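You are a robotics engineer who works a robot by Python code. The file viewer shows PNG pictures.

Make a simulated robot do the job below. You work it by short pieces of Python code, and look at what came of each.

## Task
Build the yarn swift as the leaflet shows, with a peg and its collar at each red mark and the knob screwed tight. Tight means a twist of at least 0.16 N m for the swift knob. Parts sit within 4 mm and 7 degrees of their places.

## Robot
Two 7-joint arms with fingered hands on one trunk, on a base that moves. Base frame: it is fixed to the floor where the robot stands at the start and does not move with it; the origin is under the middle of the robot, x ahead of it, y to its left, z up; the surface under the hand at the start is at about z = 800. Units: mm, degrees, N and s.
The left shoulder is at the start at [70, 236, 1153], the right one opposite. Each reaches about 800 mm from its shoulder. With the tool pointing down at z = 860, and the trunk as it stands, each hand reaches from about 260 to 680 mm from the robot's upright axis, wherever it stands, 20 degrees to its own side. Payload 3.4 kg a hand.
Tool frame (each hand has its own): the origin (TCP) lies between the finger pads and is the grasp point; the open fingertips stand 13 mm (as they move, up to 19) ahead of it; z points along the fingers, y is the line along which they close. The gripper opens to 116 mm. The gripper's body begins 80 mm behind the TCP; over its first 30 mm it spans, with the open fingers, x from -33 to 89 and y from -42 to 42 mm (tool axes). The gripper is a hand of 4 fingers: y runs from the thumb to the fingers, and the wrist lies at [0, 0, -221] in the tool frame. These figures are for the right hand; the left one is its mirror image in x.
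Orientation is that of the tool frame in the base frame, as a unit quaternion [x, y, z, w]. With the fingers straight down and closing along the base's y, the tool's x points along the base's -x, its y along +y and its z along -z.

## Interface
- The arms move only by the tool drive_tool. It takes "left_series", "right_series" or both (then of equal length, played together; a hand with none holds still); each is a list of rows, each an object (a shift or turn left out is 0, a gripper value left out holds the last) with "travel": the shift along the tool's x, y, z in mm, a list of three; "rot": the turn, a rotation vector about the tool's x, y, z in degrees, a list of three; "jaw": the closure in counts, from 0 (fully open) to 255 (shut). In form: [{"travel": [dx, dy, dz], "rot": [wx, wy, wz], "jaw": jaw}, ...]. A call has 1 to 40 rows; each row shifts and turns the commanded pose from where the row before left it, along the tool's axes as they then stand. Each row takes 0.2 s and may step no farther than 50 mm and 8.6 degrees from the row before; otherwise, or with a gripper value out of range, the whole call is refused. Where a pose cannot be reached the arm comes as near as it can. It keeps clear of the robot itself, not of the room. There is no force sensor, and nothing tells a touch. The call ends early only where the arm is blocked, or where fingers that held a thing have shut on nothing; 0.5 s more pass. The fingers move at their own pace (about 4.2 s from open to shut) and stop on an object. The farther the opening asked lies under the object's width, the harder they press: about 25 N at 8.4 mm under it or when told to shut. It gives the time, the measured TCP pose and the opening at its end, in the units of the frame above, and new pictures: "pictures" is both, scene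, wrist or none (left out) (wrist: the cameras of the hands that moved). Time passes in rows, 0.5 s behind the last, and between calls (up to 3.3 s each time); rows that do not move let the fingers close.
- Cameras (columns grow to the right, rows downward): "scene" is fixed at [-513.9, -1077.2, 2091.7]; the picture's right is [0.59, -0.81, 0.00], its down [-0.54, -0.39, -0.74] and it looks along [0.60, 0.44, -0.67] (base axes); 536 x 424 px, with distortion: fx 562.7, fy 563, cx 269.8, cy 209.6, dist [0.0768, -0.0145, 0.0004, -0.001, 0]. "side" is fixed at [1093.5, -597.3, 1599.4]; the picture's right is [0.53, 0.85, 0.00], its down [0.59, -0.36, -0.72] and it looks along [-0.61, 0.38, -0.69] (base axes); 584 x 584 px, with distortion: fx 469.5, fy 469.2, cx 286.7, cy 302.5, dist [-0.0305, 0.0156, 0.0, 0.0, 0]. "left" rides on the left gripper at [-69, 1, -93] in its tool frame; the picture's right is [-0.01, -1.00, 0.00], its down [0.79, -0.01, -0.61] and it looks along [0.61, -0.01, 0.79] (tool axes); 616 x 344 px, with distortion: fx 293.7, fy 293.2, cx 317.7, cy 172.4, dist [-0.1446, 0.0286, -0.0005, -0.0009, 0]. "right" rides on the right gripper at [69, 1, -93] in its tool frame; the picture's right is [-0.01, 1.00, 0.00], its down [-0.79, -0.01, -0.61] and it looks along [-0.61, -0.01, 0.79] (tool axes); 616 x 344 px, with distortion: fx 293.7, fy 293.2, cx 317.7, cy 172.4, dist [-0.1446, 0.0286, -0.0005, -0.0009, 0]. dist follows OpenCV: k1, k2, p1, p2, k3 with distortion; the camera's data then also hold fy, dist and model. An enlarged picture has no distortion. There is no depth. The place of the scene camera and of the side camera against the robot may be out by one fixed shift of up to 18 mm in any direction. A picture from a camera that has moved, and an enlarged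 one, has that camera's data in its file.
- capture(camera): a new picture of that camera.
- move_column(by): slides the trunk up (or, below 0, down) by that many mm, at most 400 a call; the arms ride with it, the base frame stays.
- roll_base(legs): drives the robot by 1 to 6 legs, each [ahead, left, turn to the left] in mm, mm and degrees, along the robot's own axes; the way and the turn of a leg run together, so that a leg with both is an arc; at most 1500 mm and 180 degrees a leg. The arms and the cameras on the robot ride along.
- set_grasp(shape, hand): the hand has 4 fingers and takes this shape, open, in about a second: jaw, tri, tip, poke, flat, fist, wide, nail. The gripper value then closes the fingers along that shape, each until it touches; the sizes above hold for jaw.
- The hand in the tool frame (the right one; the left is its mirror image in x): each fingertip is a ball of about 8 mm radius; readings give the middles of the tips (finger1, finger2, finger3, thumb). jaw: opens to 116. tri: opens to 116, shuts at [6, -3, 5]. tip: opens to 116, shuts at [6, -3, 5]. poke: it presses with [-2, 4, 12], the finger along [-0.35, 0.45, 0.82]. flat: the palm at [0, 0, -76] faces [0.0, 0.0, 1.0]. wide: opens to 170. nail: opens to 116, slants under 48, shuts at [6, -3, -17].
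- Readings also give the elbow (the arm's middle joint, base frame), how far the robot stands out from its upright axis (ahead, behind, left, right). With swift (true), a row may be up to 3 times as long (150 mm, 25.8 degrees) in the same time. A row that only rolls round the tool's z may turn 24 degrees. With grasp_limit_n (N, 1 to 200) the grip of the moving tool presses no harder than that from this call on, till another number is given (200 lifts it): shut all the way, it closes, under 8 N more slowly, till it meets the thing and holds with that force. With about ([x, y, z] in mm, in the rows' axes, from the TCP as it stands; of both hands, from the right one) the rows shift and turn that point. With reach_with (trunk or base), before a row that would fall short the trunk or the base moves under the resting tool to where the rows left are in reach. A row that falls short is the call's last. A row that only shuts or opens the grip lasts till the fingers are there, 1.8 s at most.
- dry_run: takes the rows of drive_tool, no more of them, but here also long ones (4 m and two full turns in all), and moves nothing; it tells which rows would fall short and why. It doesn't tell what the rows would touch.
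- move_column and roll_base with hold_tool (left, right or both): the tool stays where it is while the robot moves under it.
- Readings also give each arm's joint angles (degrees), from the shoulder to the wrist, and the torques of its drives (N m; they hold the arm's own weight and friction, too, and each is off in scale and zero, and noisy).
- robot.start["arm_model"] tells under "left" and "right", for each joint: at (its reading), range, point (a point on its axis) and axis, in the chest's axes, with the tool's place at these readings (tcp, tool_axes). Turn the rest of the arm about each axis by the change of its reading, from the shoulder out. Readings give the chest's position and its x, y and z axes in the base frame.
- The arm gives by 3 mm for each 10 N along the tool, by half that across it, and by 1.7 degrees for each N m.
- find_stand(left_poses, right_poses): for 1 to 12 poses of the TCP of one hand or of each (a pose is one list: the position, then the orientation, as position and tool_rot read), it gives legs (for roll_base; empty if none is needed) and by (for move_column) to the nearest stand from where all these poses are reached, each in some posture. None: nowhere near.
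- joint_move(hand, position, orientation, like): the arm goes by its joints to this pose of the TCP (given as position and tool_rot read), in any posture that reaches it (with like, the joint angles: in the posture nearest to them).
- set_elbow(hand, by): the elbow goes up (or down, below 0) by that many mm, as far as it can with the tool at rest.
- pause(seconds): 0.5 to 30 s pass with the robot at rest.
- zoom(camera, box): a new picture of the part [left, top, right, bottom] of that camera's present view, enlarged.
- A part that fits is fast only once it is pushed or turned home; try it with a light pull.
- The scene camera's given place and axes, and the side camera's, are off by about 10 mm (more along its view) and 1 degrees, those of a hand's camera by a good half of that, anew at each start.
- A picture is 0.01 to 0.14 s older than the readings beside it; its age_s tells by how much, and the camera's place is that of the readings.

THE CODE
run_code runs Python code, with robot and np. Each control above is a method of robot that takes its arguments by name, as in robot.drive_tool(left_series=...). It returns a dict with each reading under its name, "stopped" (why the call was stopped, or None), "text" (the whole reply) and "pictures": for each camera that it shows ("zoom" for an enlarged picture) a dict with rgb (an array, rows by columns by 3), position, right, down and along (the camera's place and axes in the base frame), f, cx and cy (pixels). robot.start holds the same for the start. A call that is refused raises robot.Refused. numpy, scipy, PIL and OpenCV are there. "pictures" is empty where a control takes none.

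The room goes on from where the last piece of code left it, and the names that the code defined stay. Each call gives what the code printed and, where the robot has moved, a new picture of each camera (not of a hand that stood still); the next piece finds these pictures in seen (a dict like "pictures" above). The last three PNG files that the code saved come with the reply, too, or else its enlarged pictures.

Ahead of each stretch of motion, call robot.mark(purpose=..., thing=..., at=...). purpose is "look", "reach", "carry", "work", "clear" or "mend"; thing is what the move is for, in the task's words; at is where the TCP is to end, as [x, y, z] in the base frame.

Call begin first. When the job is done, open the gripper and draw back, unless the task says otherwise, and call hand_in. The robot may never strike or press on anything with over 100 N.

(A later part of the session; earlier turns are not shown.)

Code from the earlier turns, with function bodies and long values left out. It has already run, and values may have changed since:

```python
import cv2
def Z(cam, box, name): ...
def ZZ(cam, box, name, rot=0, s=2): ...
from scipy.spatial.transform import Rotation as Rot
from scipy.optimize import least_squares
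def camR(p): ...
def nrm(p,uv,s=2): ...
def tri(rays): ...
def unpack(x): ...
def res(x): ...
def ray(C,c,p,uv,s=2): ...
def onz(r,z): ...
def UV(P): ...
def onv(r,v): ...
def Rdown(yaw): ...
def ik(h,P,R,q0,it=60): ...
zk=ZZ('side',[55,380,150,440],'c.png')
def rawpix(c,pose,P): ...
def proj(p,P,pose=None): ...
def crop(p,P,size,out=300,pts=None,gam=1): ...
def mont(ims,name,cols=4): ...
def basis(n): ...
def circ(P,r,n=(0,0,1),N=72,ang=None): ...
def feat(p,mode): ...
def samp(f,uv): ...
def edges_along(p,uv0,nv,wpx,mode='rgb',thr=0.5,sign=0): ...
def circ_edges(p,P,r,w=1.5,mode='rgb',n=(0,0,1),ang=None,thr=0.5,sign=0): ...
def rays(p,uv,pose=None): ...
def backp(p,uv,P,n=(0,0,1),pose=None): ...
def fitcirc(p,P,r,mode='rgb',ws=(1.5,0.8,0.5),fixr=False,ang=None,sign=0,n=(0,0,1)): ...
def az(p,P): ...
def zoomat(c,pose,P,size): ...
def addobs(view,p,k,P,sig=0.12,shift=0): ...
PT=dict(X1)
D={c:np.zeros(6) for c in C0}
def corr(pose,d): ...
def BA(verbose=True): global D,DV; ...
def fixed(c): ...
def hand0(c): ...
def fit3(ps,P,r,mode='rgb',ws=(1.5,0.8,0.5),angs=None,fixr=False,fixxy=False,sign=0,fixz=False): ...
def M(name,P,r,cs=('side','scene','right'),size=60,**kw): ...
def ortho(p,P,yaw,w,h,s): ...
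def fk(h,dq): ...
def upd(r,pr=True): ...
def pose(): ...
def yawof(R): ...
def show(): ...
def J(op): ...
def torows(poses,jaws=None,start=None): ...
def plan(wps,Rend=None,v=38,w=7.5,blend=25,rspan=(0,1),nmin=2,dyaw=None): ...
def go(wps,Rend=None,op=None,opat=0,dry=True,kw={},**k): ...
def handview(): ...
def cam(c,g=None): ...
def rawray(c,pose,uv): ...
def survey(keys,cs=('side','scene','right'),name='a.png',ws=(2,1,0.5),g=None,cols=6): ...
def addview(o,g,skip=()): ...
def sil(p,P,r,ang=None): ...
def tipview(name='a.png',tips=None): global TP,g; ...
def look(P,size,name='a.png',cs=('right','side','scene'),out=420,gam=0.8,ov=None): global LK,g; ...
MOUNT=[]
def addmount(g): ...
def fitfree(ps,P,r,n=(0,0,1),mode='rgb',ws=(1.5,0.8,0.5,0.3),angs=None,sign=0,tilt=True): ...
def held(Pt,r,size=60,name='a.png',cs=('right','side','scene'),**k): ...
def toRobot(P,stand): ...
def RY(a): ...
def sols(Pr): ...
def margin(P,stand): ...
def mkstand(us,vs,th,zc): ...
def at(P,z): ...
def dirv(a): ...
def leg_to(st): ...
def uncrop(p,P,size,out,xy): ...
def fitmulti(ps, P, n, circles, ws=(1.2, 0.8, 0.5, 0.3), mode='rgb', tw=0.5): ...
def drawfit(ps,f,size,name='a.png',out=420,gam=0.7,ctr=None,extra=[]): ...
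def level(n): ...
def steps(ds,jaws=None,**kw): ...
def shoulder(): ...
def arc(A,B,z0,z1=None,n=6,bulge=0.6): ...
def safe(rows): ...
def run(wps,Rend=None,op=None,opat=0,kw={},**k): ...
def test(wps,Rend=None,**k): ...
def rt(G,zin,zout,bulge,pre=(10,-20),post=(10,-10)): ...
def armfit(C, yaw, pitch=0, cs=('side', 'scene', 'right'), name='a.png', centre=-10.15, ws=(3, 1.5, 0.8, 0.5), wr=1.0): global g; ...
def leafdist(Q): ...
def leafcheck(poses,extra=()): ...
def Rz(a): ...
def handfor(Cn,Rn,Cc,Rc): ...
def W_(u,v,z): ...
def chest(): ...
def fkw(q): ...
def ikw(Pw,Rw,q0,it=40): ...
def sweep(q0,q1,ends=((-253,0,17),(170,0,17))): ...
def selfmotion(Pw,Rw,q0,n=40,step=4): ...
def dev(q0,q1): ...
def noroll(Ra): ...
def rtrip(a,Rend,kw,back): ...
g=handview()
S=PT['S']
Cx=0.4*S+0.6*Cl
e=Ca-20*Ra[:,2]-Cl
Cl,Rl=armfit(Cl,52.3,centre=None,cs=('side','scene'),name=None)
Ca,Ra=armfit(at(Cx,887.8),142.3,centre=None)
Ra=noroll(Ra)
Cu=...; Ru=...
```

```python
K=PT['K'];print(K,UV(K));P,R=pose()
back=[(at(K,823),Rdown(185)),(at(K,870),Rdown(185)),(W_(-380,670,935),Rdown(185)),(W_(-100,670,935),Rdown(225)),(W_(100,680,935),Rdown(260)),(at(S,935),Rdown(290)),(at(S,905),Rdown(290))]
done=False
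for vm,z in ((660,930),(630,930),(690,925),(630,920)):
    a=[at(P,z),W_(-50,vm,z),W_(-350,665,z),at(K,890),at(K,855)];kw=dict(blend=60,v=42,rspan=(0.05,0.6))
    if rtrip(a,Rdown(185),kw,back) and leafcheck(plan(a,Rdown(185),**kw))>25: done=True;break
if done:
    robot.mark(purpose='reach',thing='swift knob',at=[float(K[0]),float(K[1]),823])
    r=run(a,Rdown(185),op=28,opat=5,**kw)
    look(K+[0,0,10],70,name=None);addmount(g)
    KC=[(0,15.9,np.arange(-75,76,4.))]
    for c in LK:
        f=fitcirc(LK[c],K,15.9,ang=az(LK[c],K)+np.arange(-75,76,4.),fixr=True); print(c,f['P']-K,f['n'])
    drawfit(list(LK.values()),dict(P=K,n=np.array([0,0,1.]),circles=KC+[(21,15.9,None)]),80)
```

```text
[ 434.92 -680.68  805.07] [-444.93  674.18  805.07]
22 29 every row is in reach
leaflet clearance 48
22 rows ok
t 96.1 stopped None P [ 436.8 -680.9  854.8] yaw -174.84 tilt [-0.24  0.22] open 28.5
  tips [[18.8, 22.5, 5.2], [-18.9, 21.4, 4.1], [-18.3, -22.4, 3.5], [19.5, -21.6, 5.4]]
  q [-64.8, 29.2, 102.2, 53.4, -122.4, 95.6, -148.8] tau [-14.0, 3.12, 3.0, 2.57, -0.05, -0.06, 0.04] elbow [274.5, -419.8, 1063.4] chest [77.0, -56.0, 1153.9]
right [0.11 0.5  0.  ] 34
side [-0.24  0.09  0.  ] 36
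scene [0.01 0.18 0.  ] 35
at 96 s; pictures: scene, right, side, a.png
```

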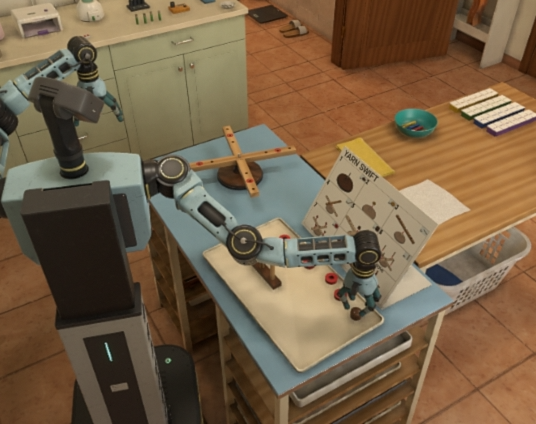

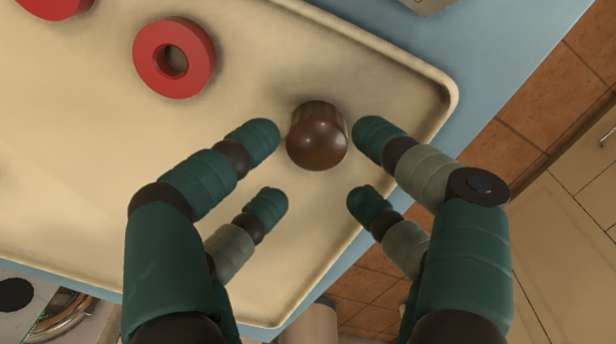

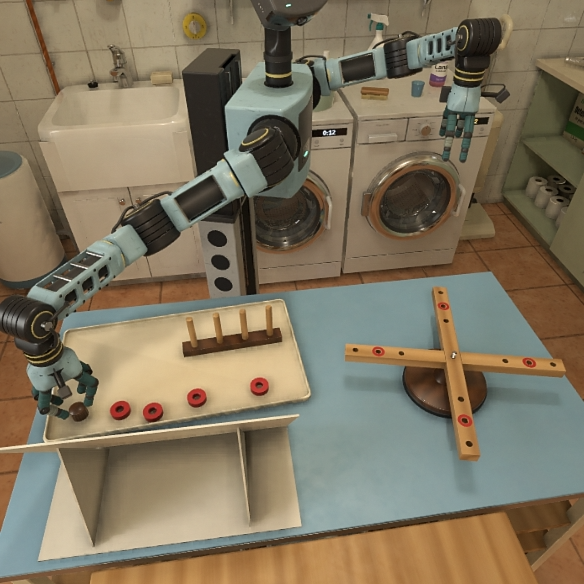

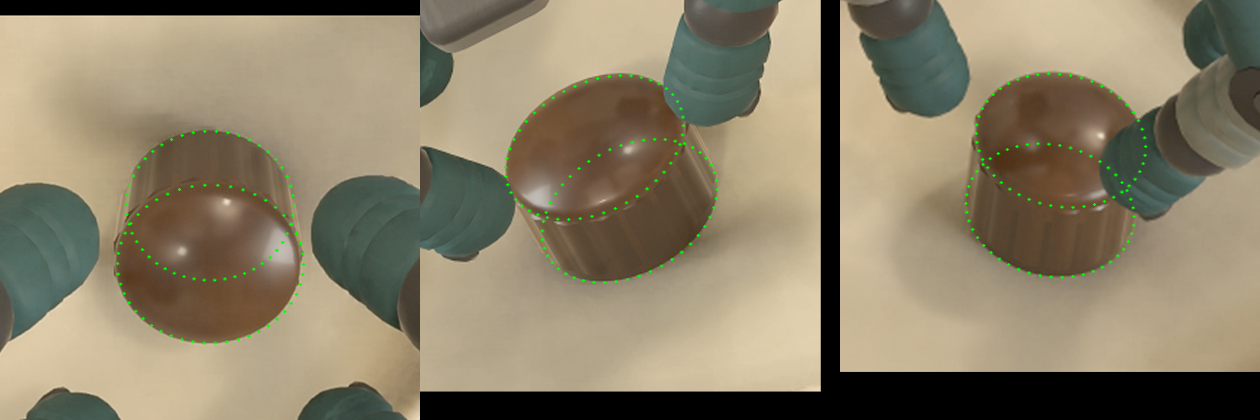

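```python
r=run([at(K,840),at(K,821.8)],Rdown(185),v=10,blend=8)
r=upd(robot.drive_tool(right_series=[{'jaw':255},{}],grasp_limit_n=7.5))
robot.mark(purpose='carry',thing='swift knob',at=[float(S[0]),float(S[1]),917])
r=steps([3,7,8,5])
KC=[(0,15.9,np.arange(-75,76,3.)),(21.2,15.7,np.arange(110,251,4.))]
P,R=pose();look(P-[0,0,6],70,name=None);addmount(g)
f=fitmulti(list(LK.values()),P-[0,0,16.7],[0,0,1],KC,ws=(2,1.2,0.8,0.5)); print(f['P'],np.degrees(f['n'][:2]),f['k'],f['N'],R.T@(f['P']-P)); drawfit(list(LK.values()),f,70,ctr=P-[0,0,6])
```

```text
6 rows ok
t 97.8 stopped None P [ 436.3 -680.1  821.6] yaw -174.84 tilt [ 0.01 -0.11] open 28.5
  tips [[18.8, 22.5, 5.2], [-18.9, 21.4, 4.1], [-18.3, -22.4, 3.5], [19.5, -21.6, 5.4]]
  q [-62.3, 29.0, 98.8, 50.9, -122.8, 91.1, -149.8] tau [-13.82, 3.4, 2.81, 2.21, -0.03, -0.06, -0.09] elbow [277.2, -417.2, 1049.8] chest [76.9, -55.9, 1153.9]
t 99.8 stopped None P [ 436.  -680.2  821.1] yaw -174.84 tilt [ 0.01 -0.11] open 3.8
  tips [[19.5, 8.1, 4.0], [-19.5, 10.4, 3.7], [-18.6, -10.8, 4.1], [19.6, -5.5, 3.1]]
  q [-62.3, 29.0, 98.8, 50.8, -122.8, 91.0, -149.8] tau [-14.58, 3.7, 3.19, 2.56, 0.0, -0.01, -0.03] elbow [277.2, -417.2, 1049.8] chest [77.0, -56.0, 1153.9]
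t 101.1 stopped None P [ 434.8 -681.4  843.2] yaw -174.84 tilt [ 0.01 -0.11] open 3.4
  tips [[19.5, 8.1, 4.0], [-19.5, 10.5, 3.8], [-19.7, -12.3, 4.1], [19.6, -5.5, 3.1]]
  q [-63.3, 28.8, 102.0, 53.3, -123.7, 94.6, -149.3] tau [-15.27, 3.46, 3.23, 2.21, 0.05, 0.13, -0.1] elbow [275.0, -417.5, 1056.4] chest [77.0, -55.9, 1154.0]
[ 433.   -681.67  828.17] [7.74 2.82] 72 120 [-1.82  0.08 15.03]
at 101 s; pictures: scene, right, side, a.png
```

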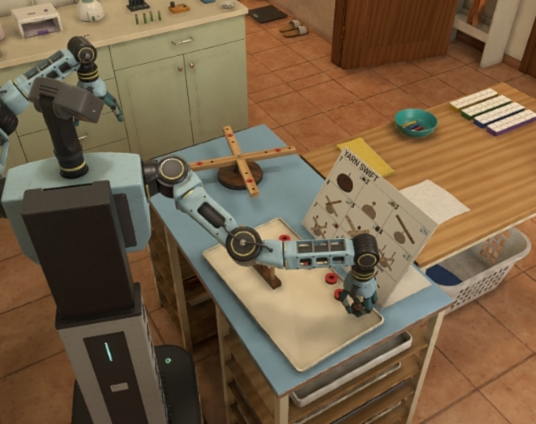

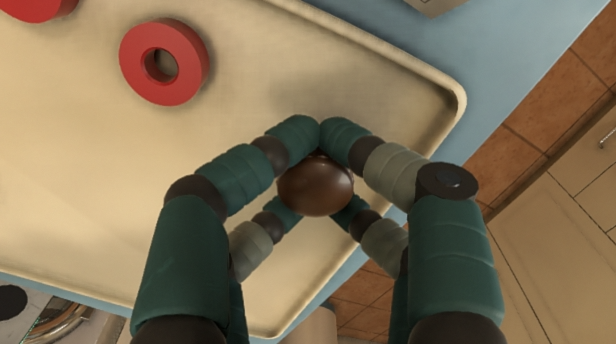

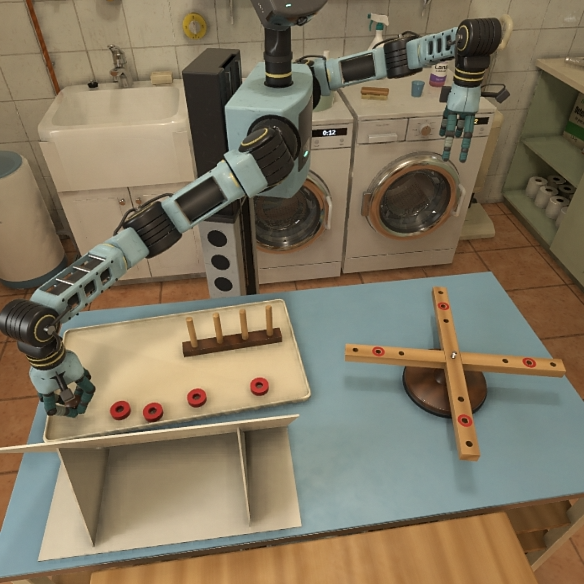

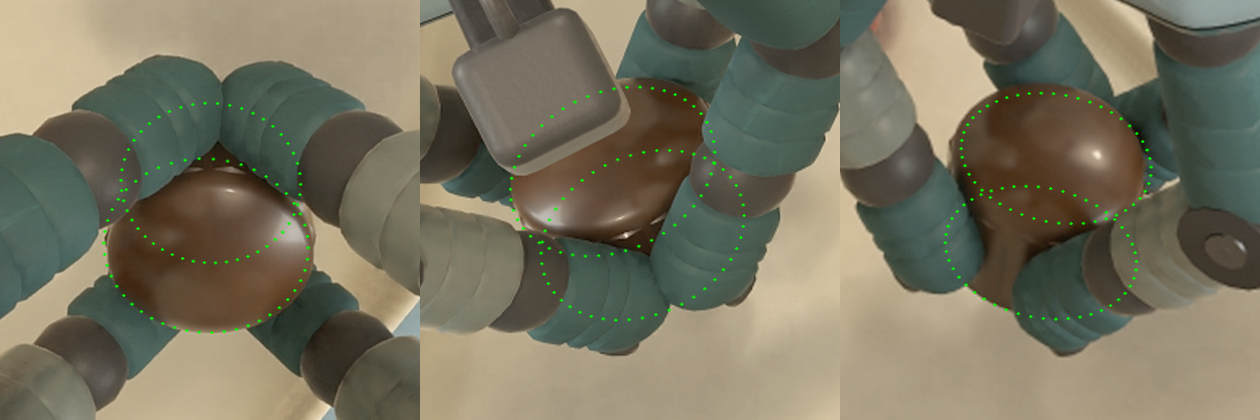

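```python
def teal(c): return c[:,1]>c[:,0]*1.02
def brown(c): return (c[:,0]>c[:,1]*1.25)&(c[:,0]<150)
def redc(c): return c[:,0]>c[:,1]*2.0
def inout(p,e,ctr,dmm=0.8):
    v=e-proj(p,ctr);v/=np.linalg.norm(v,axis=1)[:,None];d=(ctr-p['pose'][0])@p['pose'][1][:,2];k=max(2,dmm*p['f']/d);F=feat(p,'rgb')
    return samp(F,e-k*v),samp(F,e+k*v)
def fitm(ps,P,n,circles,ws=(1.5,1,0.6,0.4),mode='log',tw=2.0,handoff=True):
    # circles: (offset, radius, angles, test(inside colour, outside colour)); the hand camera gets its own small shift
    P=np.array(P,float);n=np.array(n,float);ho=np.zeros(3);P0=P.copy()
    for w in ws:
        es=[]
        for p in ps:
            o_=ho*(p['cam']=='right')
            for h,r,a,t in circles:
                e=circ_edges(p,P+o_+h*n,r,w,mode,n=n,ang=None if a is None else az(p,P)+np.array(a))
                if len(e) and t is not None: e=e[t(*inout(p,e,P+o_+h*n))]
                if len(e): es.append((p,h,r,e))
        def rs(x):
            nn=np.r_[x[3:5],1];nn/=np.linalg.norm(nn);out=[]
            for p,h,r,e in es:
                Q=x[:3]+h*nn+x[5:8]*(p['cam']=='right'); out.append(np.linalg.norm(backp(p,e,Q,nn)-Q,axis=1)-r)
            return np.concatenate(out+[(x[:3]-P0)*0.01,x[3:5]*tw,x[5:8]*(0.1 if handoff else 100)])
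        s=least_squares(rs,np.r_[P,n[:2]/n[2],ho],loss='cauchy',f_scale=max(0.1,w/5),x_scale=[1,1,1,.02,.02,1,1,1]);P=s.x[:3];n=np.r_[s.x[3:5],1];n/=np.linalg.norm(n);ho=s.x[5:8]
    f=dict(P=P,n=n,ho=ho,k=int((np.abs(s.fun[:-8])<0.25).sum()),N=len(s.fun)-8,circles=circles,es=es)
    print('fit',P,'tilt',np.degrees(n[:2]),'ho',ho,f['k'],f['N'],[(p['cam'],h,len(e)) for p,h,r,e in es]); return f
def drawm(ps,f,size,name='a.png',out=420,gam=0.65,ctr=None,extra=[]):
    mont([crop(p,f['P'] if ctr is None else ctr,size,out,[(proj(p,circ(f['P']+f['ho']*(p['cam']=='right')+c[0]*f['n'],c[1],f['n'],N=30)),(255,255,0)) for c in f['circles']]+[(e,(0,255,0)) for q,h,r,e in f['es'] if q is p]+[(proj(p,e),(255,0,255)) for e in extra],gam=gam) for p in ps],name,len(ps))
KC=[(0,15.9,np.arange(-80,81,3.),lambda i,o:brown(i)&~teal(o)&(o.sum(1)>1.3*i.sum(1))),(21.0,15.9,np.arange(100,261,3.),lambda i,o:~teal(i))]
f=fitm(list(LK.values()),P+R@np.array([-1,0,16.0]),[0,0,1],KC); print(R.T@(f['P']-P)); drawm(list(LK.values()),f,60,'b.png',ctr=P-[0,0,6])
done=False
for yw in (290,280,270):
  for vm,z in ((670,935),(640,935),(690,935)):
    a=[at(P,880),W_(-370,665,z),W_(-50,vm,z+3),at(S,940),at(S,926)];kw=dict(blend=60,v=40,rspan=(0.2,0.97),dyaw=yw-185,w=8.3)
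    if test(a,Rdown(yw),**kw) and leafcheck(plan(a,Rdown(yw),**kw))>25: done=True;break
  if done: break
if done:
    kin=R.T@(f['P']-P)
    r=run(a,Rdown(yw),**kw)
    P,R=pose();look(P-[0,0,15],80,name=None);addmount(g)
    f=fitm(list(LK.values()),P+R@kin,[0,0,1],KC,ws=(2,1.5,1,0.6,0.4)); print(R.T@(f['P']-P),f['P']-S); drawm(list(LK.values()),f,70,'a.png',ctr=P-[0,0,15],extra=[circ(S,3,N=16)])
```

```text
fit [ 435.96 -680.75  827.13] tilt [-3.24  0.24] ho [-3.33 -1.15 -0.67] 76 87 [('right', 21.0, 53), ('side', 21.0, 15), ('scene', 0, 8), ('scene', 21.0, 11)]
[ 1.21 -0.57 16.07]
23 every row is in reach
leaflet clearance 48
23 rows ok
t 106.2 stopped None P [759.1 -15.5 929. ] yaw -70.37 tilt [-0.32 -0.06] open 3.7
  tips [[19.5, 8.1, 4.0], [-18.9, 10.0, 4.0], [-19.7, -12.3, 4.1], [20.9, -5.5, 2.4]]
  q [-53.1, 115.3, 38.2, 78.6, -71.4, 76.4, -147.1] tau [14.65, 4.53, 4.2, -2.26, -0.03, -0.01, -0.06] elbow [555.1, -231.2, 1217.0] chest [78.9, -54.8, 1153.1]
fit [757.04 -15.19 914.44] tilt [ 6.55 -1.34] ho [-0.3  -0.19 -0.66] 83 101 [('right', 21.0, 26), ('side', 0, 9), ('side', 21.0, 33), ('scene', 0, 18), ('scene', 21.0, 15)]
[ 0.97 -1.76 14.57] [ 0.41 -0.52 11.67]
at 106 s; pictures: scene, right, side, b.png, a.png
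```

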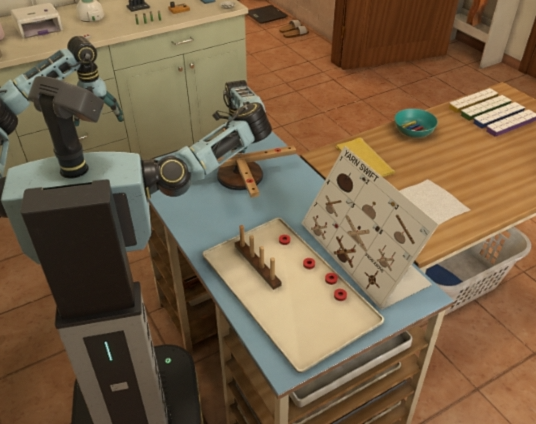

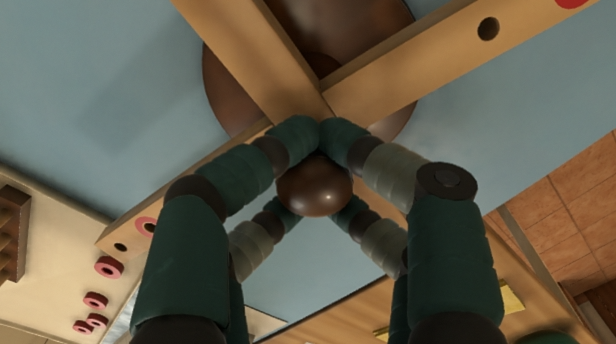

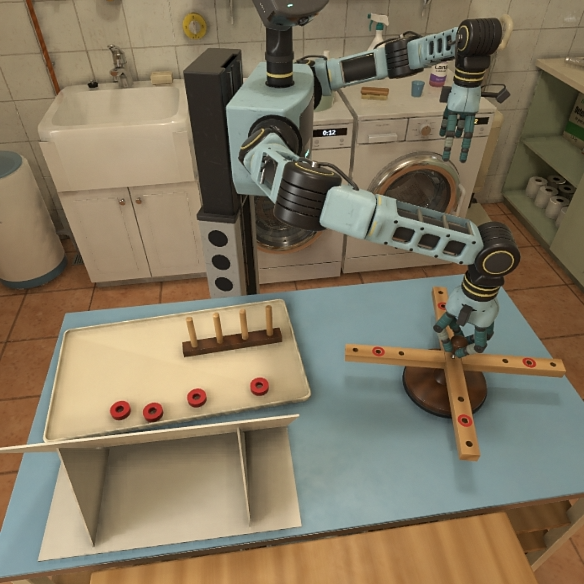

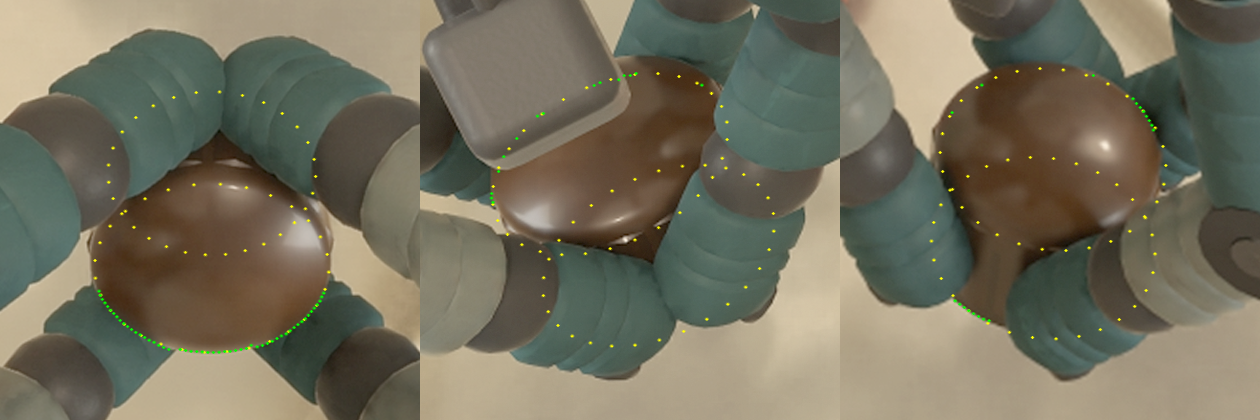

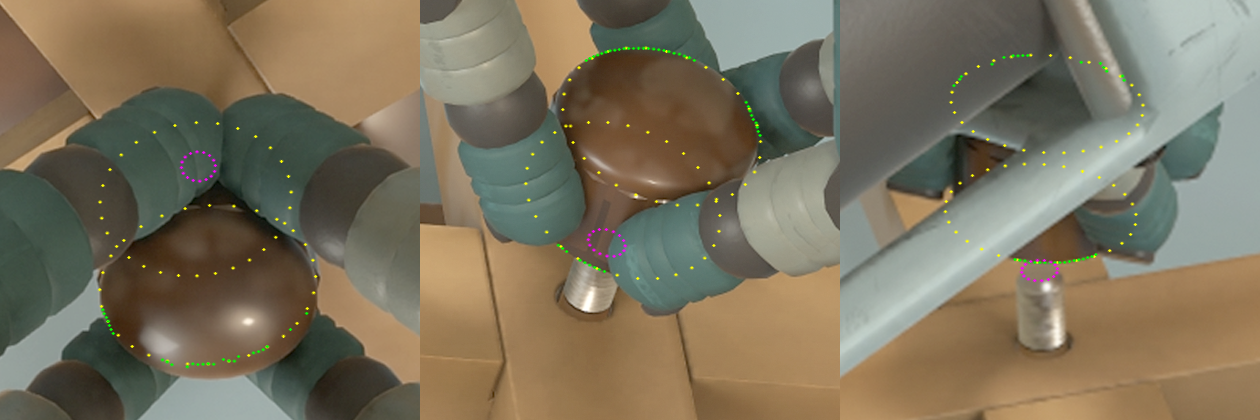

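```python
Pc=P-[0,0,8]
ims=look(Pc,56,name=None,out=640,gam=0.55)
pl=cam('left'); uv,d=rawpix('left',pl,Pc); print(uv,d)
zk['pose']=fixed('side');zk['cam']='side'
ims.append(crop(zk,K+[0,0,10],56,640,[(proj(zk,circ(K+[0,0,h],r_,N=60))-0.5,(0,255,0)) for h,r_ in ((0,15.9),(21,15.9))],gam=0.55))
mont(ims,'a.png',2)
```

```text
[727.42  37.19] 261.4429282147838
at 106 s; pictures: a.png
```

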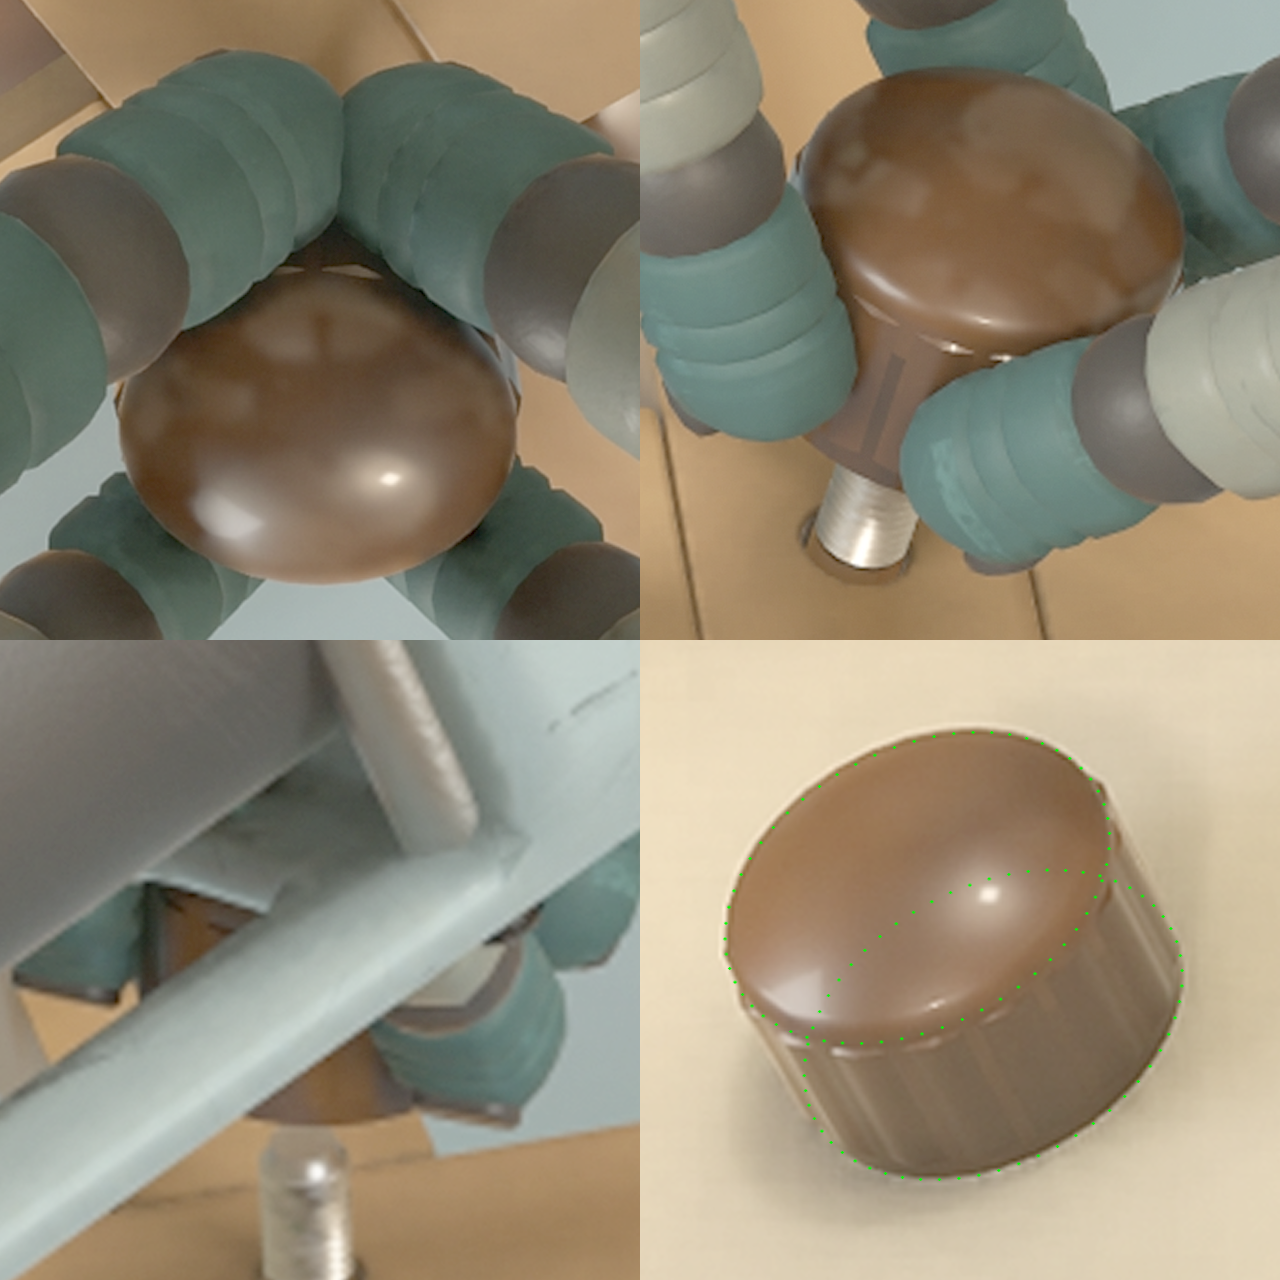

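```python
def UC_(c,pts,off,Pc=None,size=56,out=640): return np.array([uncrop(LK[c],Pc,size,out,np.array(q)-off) for q in pts])
ft=np.array([uncrop(zk,K+[0,0,10],56,640,np.array(q)-[640,640])+0.5 for q in [(843,1052),(797,1038),(988,1018)]])
hs=np.arange(17,22,0.1); hf=hs[np.argmin([np.abs(np.linalg.norm(backp(zk,ft,K+[0,0,h])-K-[0,0,h],axis=1)-16.3).mean() for h in hs])]; print('flute h',hf)
E=[('side',21.1,15.9,UC_('side',[(803,170),(815,133),(850,95),(900,72),(950,66),(1000,69),(1050,82),(1100,107),(1150,152),(1178,205),(1183,250)],[640,0],Pc)),
('side',hf,16.3,UC_('side',[(955,349),(1003,358),(872,311)],[640,0],Pc)),
('side',0,15.9,UC_('side',[(805,441),(838,467),(870,482),(900,490)],[640,0],Pc)),
('scene',0,15.9,UC_('scene',[(247,1114),(290,1122),(330,1125),(370,1122),(410,1114)],[0,640],Pc)),
('right',21.1,15.9,UC_('right',[(120,430),(135,485),(185,545),(250,575),(320,584),(390,574),(460,535),(505,475),(516,430)],[0,0],Pc)),
('right',hf,16.3,UC_('right',[(285,270),(348,270)],[0,0],Pc))]
cyl=UC_('scene',[(141,990),(144,900)],[0,640],Pc)
def rs(x):
    nn=np.r_[x[3:5],1];nn/=np.linalg.norm(nn);out=[]
    for c,h,r_,e in E:
        Q=x[:3]+h*nn+x[5:8]*(c=='right'); out.append(np.linalg.norm(backp(LK[c],e,Q,nn)-Q,axis=1)-r_)
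    o_,d=rays(LK['scene'],cyl);m=np.cross(d,nn);m/=np.linalg.norm(m,axis=1)[:,None]; out.append(2*(np.abs(m@(x[:3]-o_))-16.4))
    return np.concatenate(out+[x[5:8]*0.25])
s=least_squares(rs,np.r_[f['P'],0,0,0,0,0],x_scale=[1,1,1,.02,.02,1,1,1]); sd=np.sqrt(np.diag(np.linalg.inv(s.jac.T@s.jac)))*0.15
print(s.x[:3],np.degrees(s.x[3:5]),s.x[5:],'sd',sd[:3],np.degrees(sd[3:5])); print(s.fun); print(R.T@(s.x[:3]-P),s.x[:3]-S)
Kb=s.x[:3].copy();Kn=np.r_[s.x[3:5],1];Kn/=np.linalg.norm(Kn)
print(np.mean(MOUNT,0),np.std(MOUNT,0),len(MOUNT))
```

```text
flute h 20.100000000000044
[759.02 -16.28 915.54] [ 0.21 -2.08] [0.07 0.82 0.38] sd [0.12 0.09 0.05] [0.36 0.26]
[-0.36 -0.38 -0.19  0.14  0.27  0.52  0.66  0.63  0.36  0.09  0.1   0.11  0.09  0.1   0.03  0.21  0.05 -0.3   0.35  0.24  0.34  0.31  0.37 -0.34 -0.45  0.1
  0.33  0.36  0.28 -0.25 -0.39 -0.11  0.34  0.38 -0.09 -0.87  0.02  0.21  0.09]
[-0.72 -0.26 13.46] [ 2.39 -1.61 12.77]
[ 69.17   0.58 -93.05  -0.51  -0.51   1.52] [0.68 0.67 0.59 0.   0.   0.  ] 13
at 106 s; pictures: none, as the robot has not moved
```

```python
def knobfit(Q,n=(0,0,1),name='a.png',ws=(1.5,1,0.6,0.4),tw=6):
    look(Q+[0,0,6],70,name=None)
    P=np.array(Q,float)
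    KC=[(0,15.9,np.arange(-80,81,3.),lambda i,o:brown(i)&~teal(o)&(o.sum(1)>1.3*i.sum(1))),(21.1,15.95,np.arange(100,261,3.),lambda i,o:(i[:,0]>1.18*i[:,1])&(o[:,0]<1.1*o[:,1]))]
    f=fitm(list(LK.values()),P,n,KC,ws=ws,tw=tw,mode='log')
    drawm(list(LK.values()),f,60,name,ctr=Q+[0,0,6],extra=[circ(S,3,N=16)]); print('knob-S',f['P']-S); return f
f0=knobfit(Kb,Kn,'b.png',ws=(1,0.6,0.4))
e=0.5*(Kb+f0['P'])-S
r=steps([[-e[0]*0.4,-e[1]*0.45,-3],[-e[0]*0.3,-e[1]*0.4,-4],[0,0,-3.5]])
f=knobfit(at(S,S[2]+e[2]-10.5),Kn)
```

```text
fit [758.57 -14.99 915.1 ] tilt [ 1.9 -4.9] ho [ 1.84 -4.71 -3.49] 110 118 [('right', 21.1, 53), ('side', 0, 9), ('side', 21.1, 39), ('scene', 0, 17)]
knob-S [ 1.94 -0.32 12.33]
t 107.8 stopped None P [759.2 -14.3 918.3] yaw -70.37 tilt [-0.09  0.07] open 3.7
  tips [[19.5, 8.1, 4.0], [-18.7, 10.0, 4.4], [-19.7, -12.3, 4.1], [20.9, -5.5, 2.4]]
  q [-54.1, 115.3, 37.7, 79.1, -71.5, 74.5, -146.7] tau [14.41, 3.65, 4.03, -2.19, -0.05, -0.02, 0.01] elbow [555.7, -233.5, 1211.9] chest [78.9, -54.6, 1153.1]
fit [758.1  -13.7  903.22] tilt [ 0.69 -3.8 ] ho [ 0.42 -3.84 -2.96] 99 110 [('right', 21.1, 53), ('side', 0, 1), ('side', 21.1, 34), ('scene', 0, 21), ('scene', 21.1, 1)]
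knob-S [1.47 0.97 0.45]
at 108 s; pictures: scene, right, side, b.png, a.png
```

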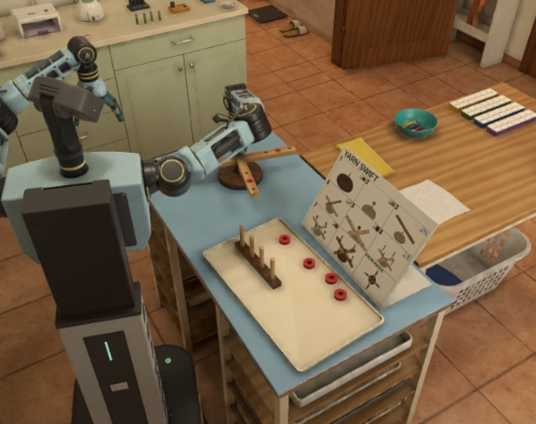

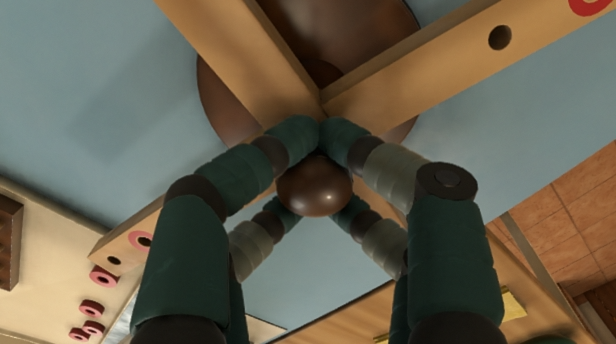

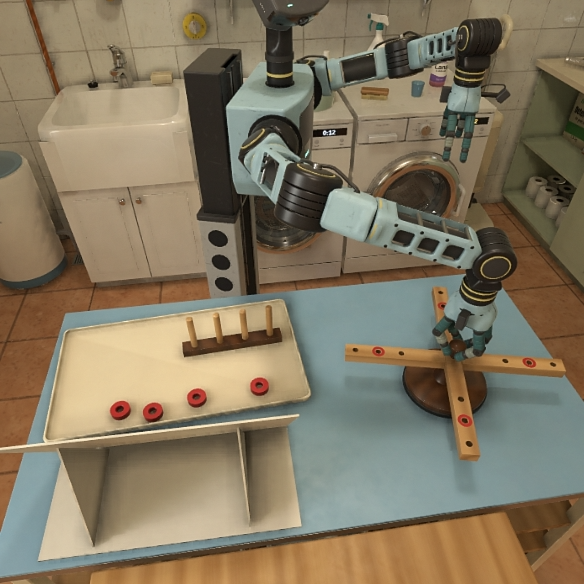

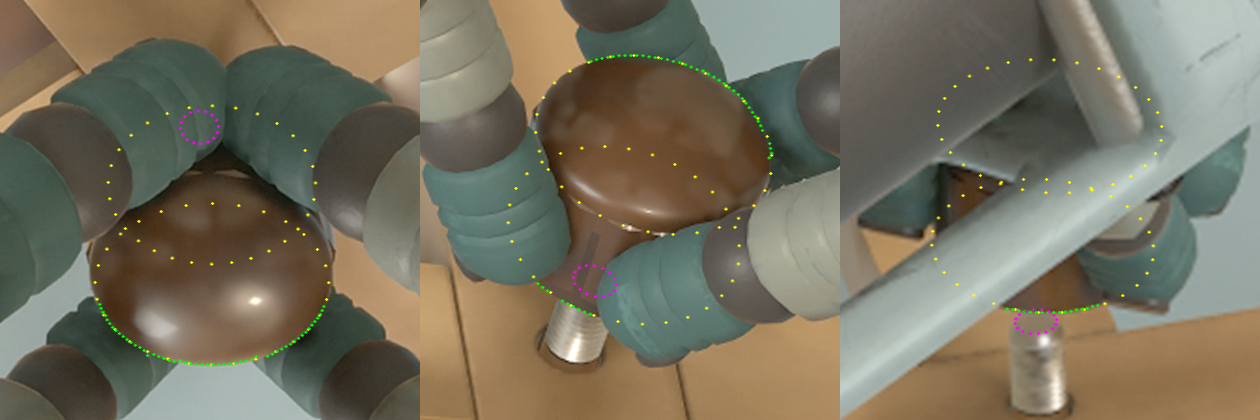

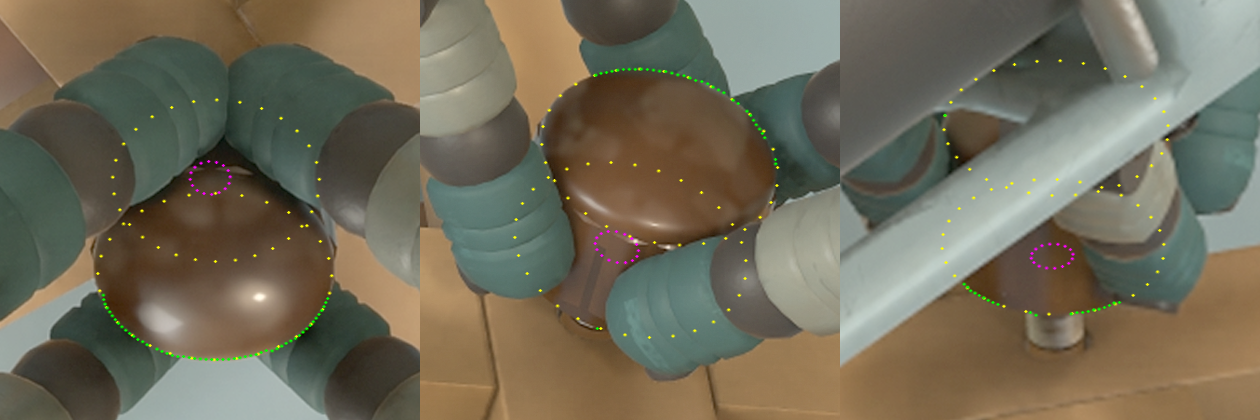

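```python
MM=np.mean(MOUNT,0); MM[:3]=0.5*MM[:3]+0.5*np.array([69,1,-93]); MR=Rot.from_rotvec(MM[3:]).as_matrix()
def tool_from_cam(cp):
    # cp: corrected camera pose
    Rg=cp[1]@cv2.Rodrigues(np.radians(D['right'][3:]))[0].T; pg=cp[0]-Rg@D['right'][:3]; Rt=Rg@MR.T; return pg-Rt@MM[:3],Rt
def crossfeats():
    out=[]
    for C,Rm in ((Cl,Rl),(Cu,Ru)):
        out+=[(C+Rm@np.array([s*145.0,0,0.45]),12.35,'red',-1) for s in (1,-1)]+[(C+Rm@np.array([s*d,0,0]),5.53,'rgb',1) for s in (1,-1) for d in (100,190)]
    return out
def truehand(feats=None,pr=True,name=None):
    global g,HPOSE
    g=handview();P,R=pose()
    # average the two independent readings as the prior
    g2=(P+R@MM[:3],R@MR); gm=((g[0]+g2[0])/2,Rot.from_matrix([g[1],g2[1]]).mean().as_matrix()); ps=corr(gm,D['right']);got=[];ims=[]
    for Q,r,mode,sg in (feats or crossfeats()):
        uv,d=rawpix('right',ps,Q);q=ps[1].T@(Q-ps[0])
        if d<0 or np.linalg.norm(q[:2]/q[2])>1.5 or not(0<uv[0]<616 and 0<uv[1]<344): continue
        p=zoomat('right',ps,Q,max(3.4*r,26));f=fitcirc(p,Q,r,mode,sign=sg,ws=(2,1,0.5))
        if f and f['n']>=34 and abs(f['r']-r)<0.2+0.015*r: got.append((p,proj(p,f['P']),Q)); ims.append(crop(p,f['P'],r*2.8,160,[(f['e'],(0,255,0))]))
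    def rs(x):
        pp=corr(ps,x);r=[]
        for p,uv,Q in got: r+=list((proj(p,Q,pp)-uv)*((Q-pp[0])@pp[1][:,2])/p['f']/0.15)
        return np.r_[r,x[:3]/0.6,x[3:]/0.08]
    s=least_squares(rs,np.zeros(6),loss='soft_l1',f_scale=2); HPOSE=corr(ps,s.x); Pt,Rt=tool_from_cam(HPOSE)
    if name and ims: mont(ims,name,6)
    if pr: print('true hand',Pt,'-reading',Pt-P,'tilt',np.degrees(Rt[:2,2]),'n',len(got),'cost %.1f'%s.cost)
    return Pt,Rt
Cu,Ru=armfit(Cu,142.2,centre=None,cs=('side','scene'),name=None);Ru=noroll(Ru)
Cl,Rl=armfit(Cl,52.3,centre=None,cs=('side','scene'),name=None);Rl=noroll(Rl)
Ph,Rh=truehand(); print(Ph-S, Ph+Rh@np.array([-1,0,14.3])-S)
```

```text
arm C [756.47 -14.88 887.72] yaw 142.14 pitch -0.06 roll 0.05 n 8 maxres 0.08 handoff [0. 0. 0.]
arm C [756.77 -14.99 887.55] yaw 52.35 pitch -0.13 roll -0.08 n 9 maxres 0.14 handoff [0. 0. 0.]
true hand [758.31 -13.9  917.73] -reading [-0.89  0.4  -0.57] tilt [-0.11  0.07] n 2 cost 1.3
[ 1.68  0.77 14.95] [ 1.99 -0.15  0.65]
at 108 s; pictures: 938_zoom.png, 939_zoom.png, 940_zoom.png
```

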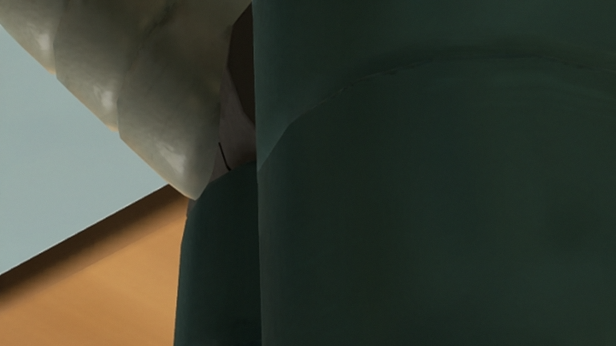

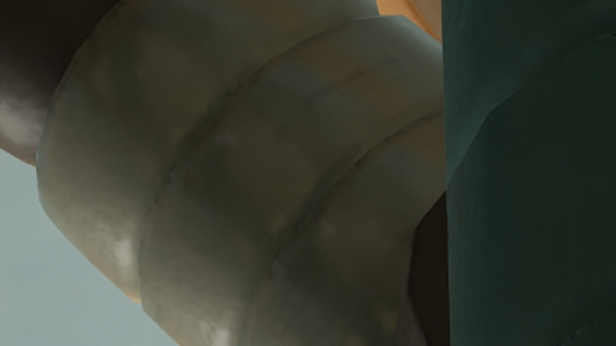

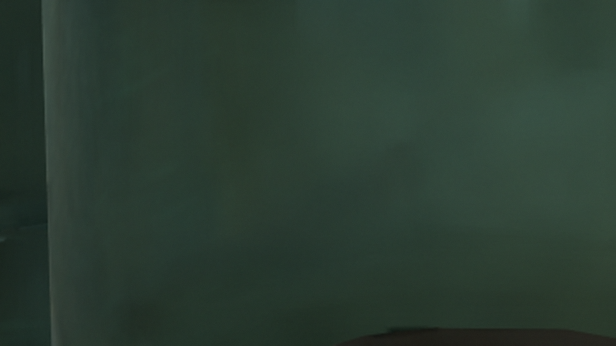

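```python
r=steps([[-1.7,-0.5,0],0,-1.5,-2,-2])
Ph,Rh=truehand(); print(Ph-S)
f=knobfit(Ph+Rh@np.array([-0.5,0,14.3]),Kn)
```

```text
t 109.4 stopped None P [757.1 -15.  911.9] yaw -70.37 tilt [-0.09  0.07] open 3.5
  tips [[19.5, 8.1, 4.0], [-19.0, 10.6, 4.7], [-19.4, -10.4, 4.4], [19.8, -5.3, 3.0]]
  q [-54.2, 114.9, 37.3, 79.8, -71.9, 73.9, -146.5] tau [13.05, 3.27, 3.51, -2.31, -0.29, 0.48, 0.02] elbow [554.0, -234.8, 1210.9] chest [79.6, -53.1, 1152.6]
true hand [756.57 -14.83 912.96] -reading [-0.53  0.17  1.06] tilt [-0.07  0.04] n 2 cost 2.0
[-0.06 -0.16 10.18]
fit [756.89 -14.61 898.82] tilt [-1.66 -4.21] ho [ 0.75 -1.04 -0.46] 99 113 [('right', 21.1, 51), ('side', 21.1, 37), ('scene', 0, 18), ('scene', 21.1, 7)]
knob-S [ 0.27  0.06 -3.96]
at 109 s; pictures: scene, right, side, a.png
```

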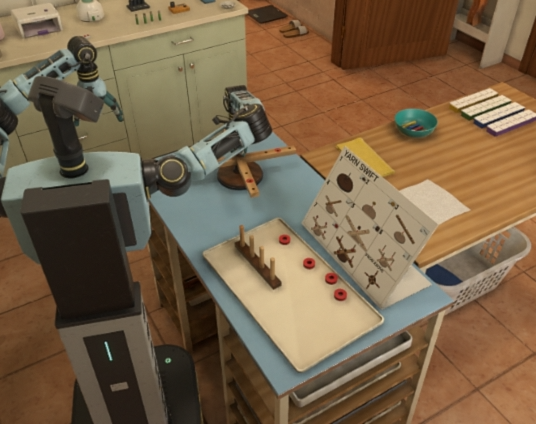

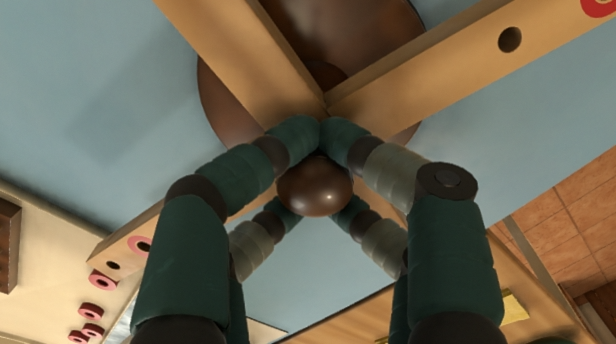

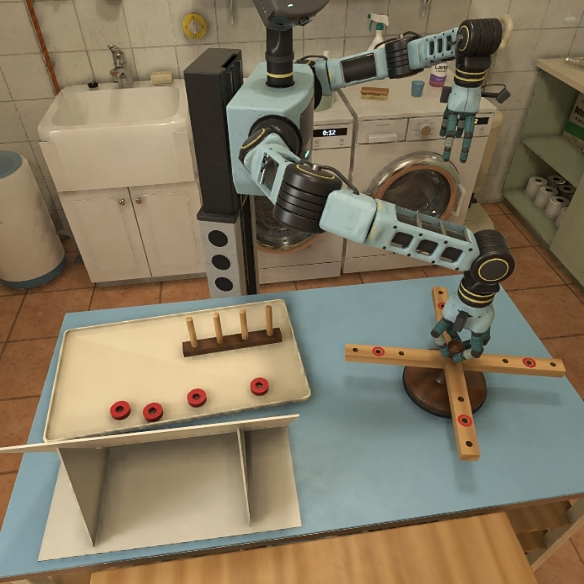

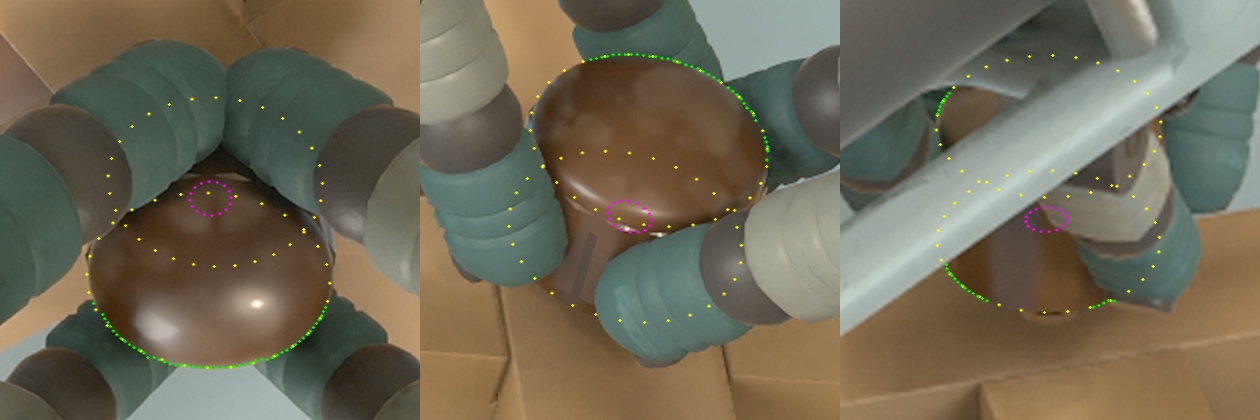

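```python
robot.mark(purpose='work',thing='swift knob',at=[float(S[0]),float(S[1]),905])
def rollrows(total,dz=0,mx=23,jaw=None):
    s=np.sign(total);A=abs(total);rows=[{'travel':[0,0,float(dz)],'rot':[0,0,float(s*min(8,A))]}];A-=min(8,A)
    if jaw is not None: rows[0]['jaw']=jaw
    last=min(10,A);A-=last
    if A>0:
        n=int(np.ceil(A/mx));rows+=[{'rot':[0,0,float(s*A/n)]} for _ in range(n)]
    if last>0: rows.append({'rot':[0,0,float(s*last)]})
    return rows
r=upd(robot.drive_tool(right_series=rollrows(130,1.0,16)))
Ph,Rh=truehand(); print(Ph-S)
f=knobfit(at(S,Ph[2]-14.2))
```

```text
t 111.9 stopped None P [757.3 -15.4 912.2] yaw 159.61 tilt [-0.02 -0.11] open 3.2
  tips [[19.5, 8.1, 4.0], [-19.0, 10.6, 4.7], [-19.4, -10.4, 4.4], [19.8, -5.3, 3.0]]
  q [-47.4, 120.5, 23.9, 79.9, -63.7, 68.3, -18.6] tau [14.8, 4.22, 3.89, -2.72, -0.11, 0.12, 0.0] elbow [552.5, -224.5, 1237.2] chest [79.6, -53.6, 1152.9]
true hand [756.38 -14.83 911.45] -reading [-0.92  0.57 -0.75] tilt [-0.04 -0.24] n 8 cost 9.9
[-0.25 -0.16  8.67]
fit [756.43 -14.97 897.59] tilt [-0.61  0.11] ho [-1.47  0.77 -3.03] 88 92 [('right', 21.1, 47), ('side', 0, 2), ('side', 21.1, 32), ('scene', 0, 9), ('scene', 21.1, 2)]
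knob-S [-0.2  -0.3  -5.19]
at 112 s; pictures: scene, right, side, a.png
```

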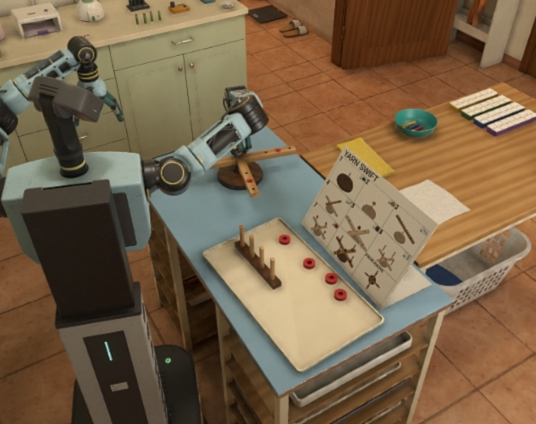

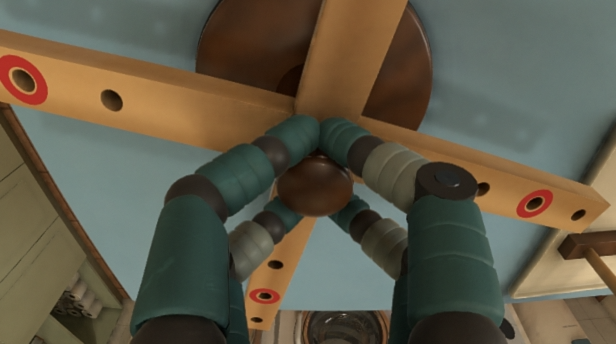

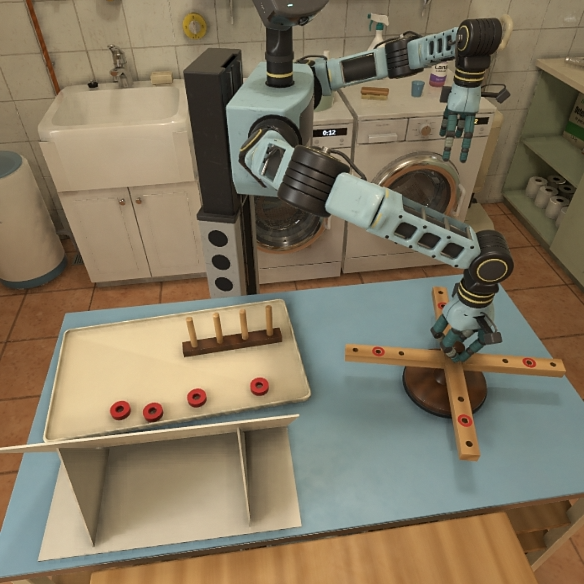

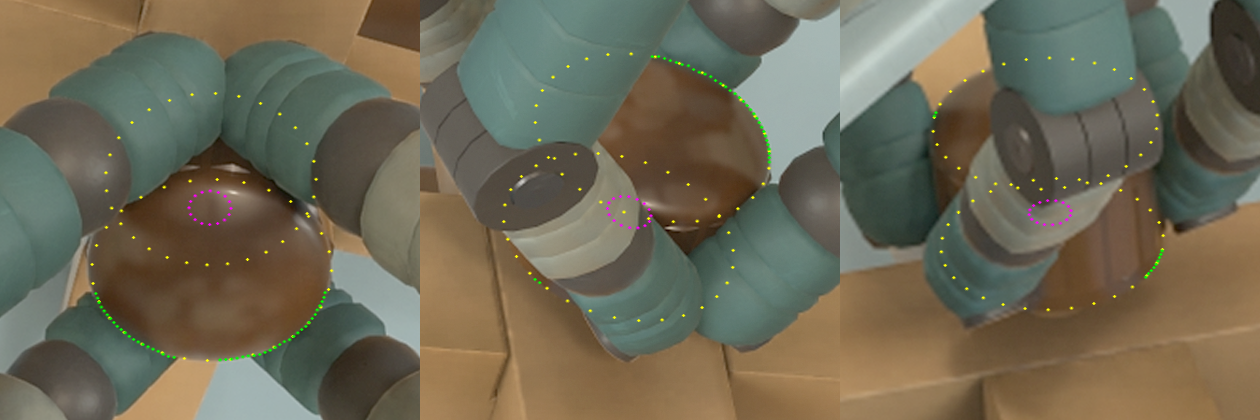

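```python
r=upd(robot.drive_tool(right_series=rollrows(180,2.0,20)))
Ph,Rh=truehand(); print(Ph-S)
def knobz(z,name='a.png',ws=(2,1.2,0.6,0.4)):
    Q=at(S,z);look(Q+[0,0,8],70,name=None);out=[]
    tests=[(0,15.9,np.arange(-80,81,3.),lambda i,o:brown(i)&~teal(o)&(o.sum(1)>1.2*i.sum(1))),(21.1,15.95,np.arange(100,261,3.),lambda i,o:(i[:,0]>1.18*i[:,1])&(i.sum(1)<330))]
    ims=[]
    for c in LK:
        p=LK[c];ov=[]
        if c=='right': p['pose']=HPOSE
        for h,r_,a,t in tests:
            if c!='side' and h>0: continue
            zz=z;e=[]
            for w in ws:
                e=circ_edges(p,at(S,zz+h),r_,w,'log',ang=az(p,Q)+a)
                if len(e): e=e[t(*inout(p,e,at(S,zz+h)))]
                if len(e)<4: break
                s=least_squares(lambda x:np.linalg.norm(backp(p,e,at(S,x[0]+h))-at(S,x[0]+h),axis=1)-r_,[zz],loss='cauchy',f_scale=0.15);zz=s.x[0]
            if len(e)>=4: print(' ',c,h,'knob bottom z %.2f'%zz,'gap %.2f'%(zz-Cu[2]),int((np.abs(s.fun)<0.25).sum()),len(e)); ov.append((e,(0,255,0))); out.append(zz)
        ims.append(crop(p,Q+[0,0,8],60,420,ov,gam=0.65))
    mont(ims,name,3); return float(np.median(out)) if out else z
kz=knobz(Ph[2]-14)
```

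```text
t 114.7 stopped None P [756.1 -13.2 908.3] yaw -20.28 tilt [ 0.11 -0.02] open 3.7
  tips [[19.5, 8.1, 4.0], [-19.4, 10.7, 4.6], [-19.4, -10.4, 4.4], [19.8, -5.3, 3.0]]
  q [-41.8, 136.4, 1.2, 80.4, -39.7, 55.9, 151.2] tau [18.03, 4.9, 1.86, -5.78, -0.43, 0.3, 0.03] elbow [537.3, -174.5, 1283.0] chest [80.1, -52.6, 1152.6]
true hand [756.1  -14.13 907.9 ] -reading [-0.   -0.93 -0.4 ] tilt [ 0.25 -0.19] n 8 cost 13.9
[-0.53  0.54  5.12]
  side 21.1 knob bottom z 893.50 gap 5.78 26 27
  scene 0 knob bottom z 894.89 gap 7.17 3 4
at 115 s; pictures: scene, right, side, a.png
```

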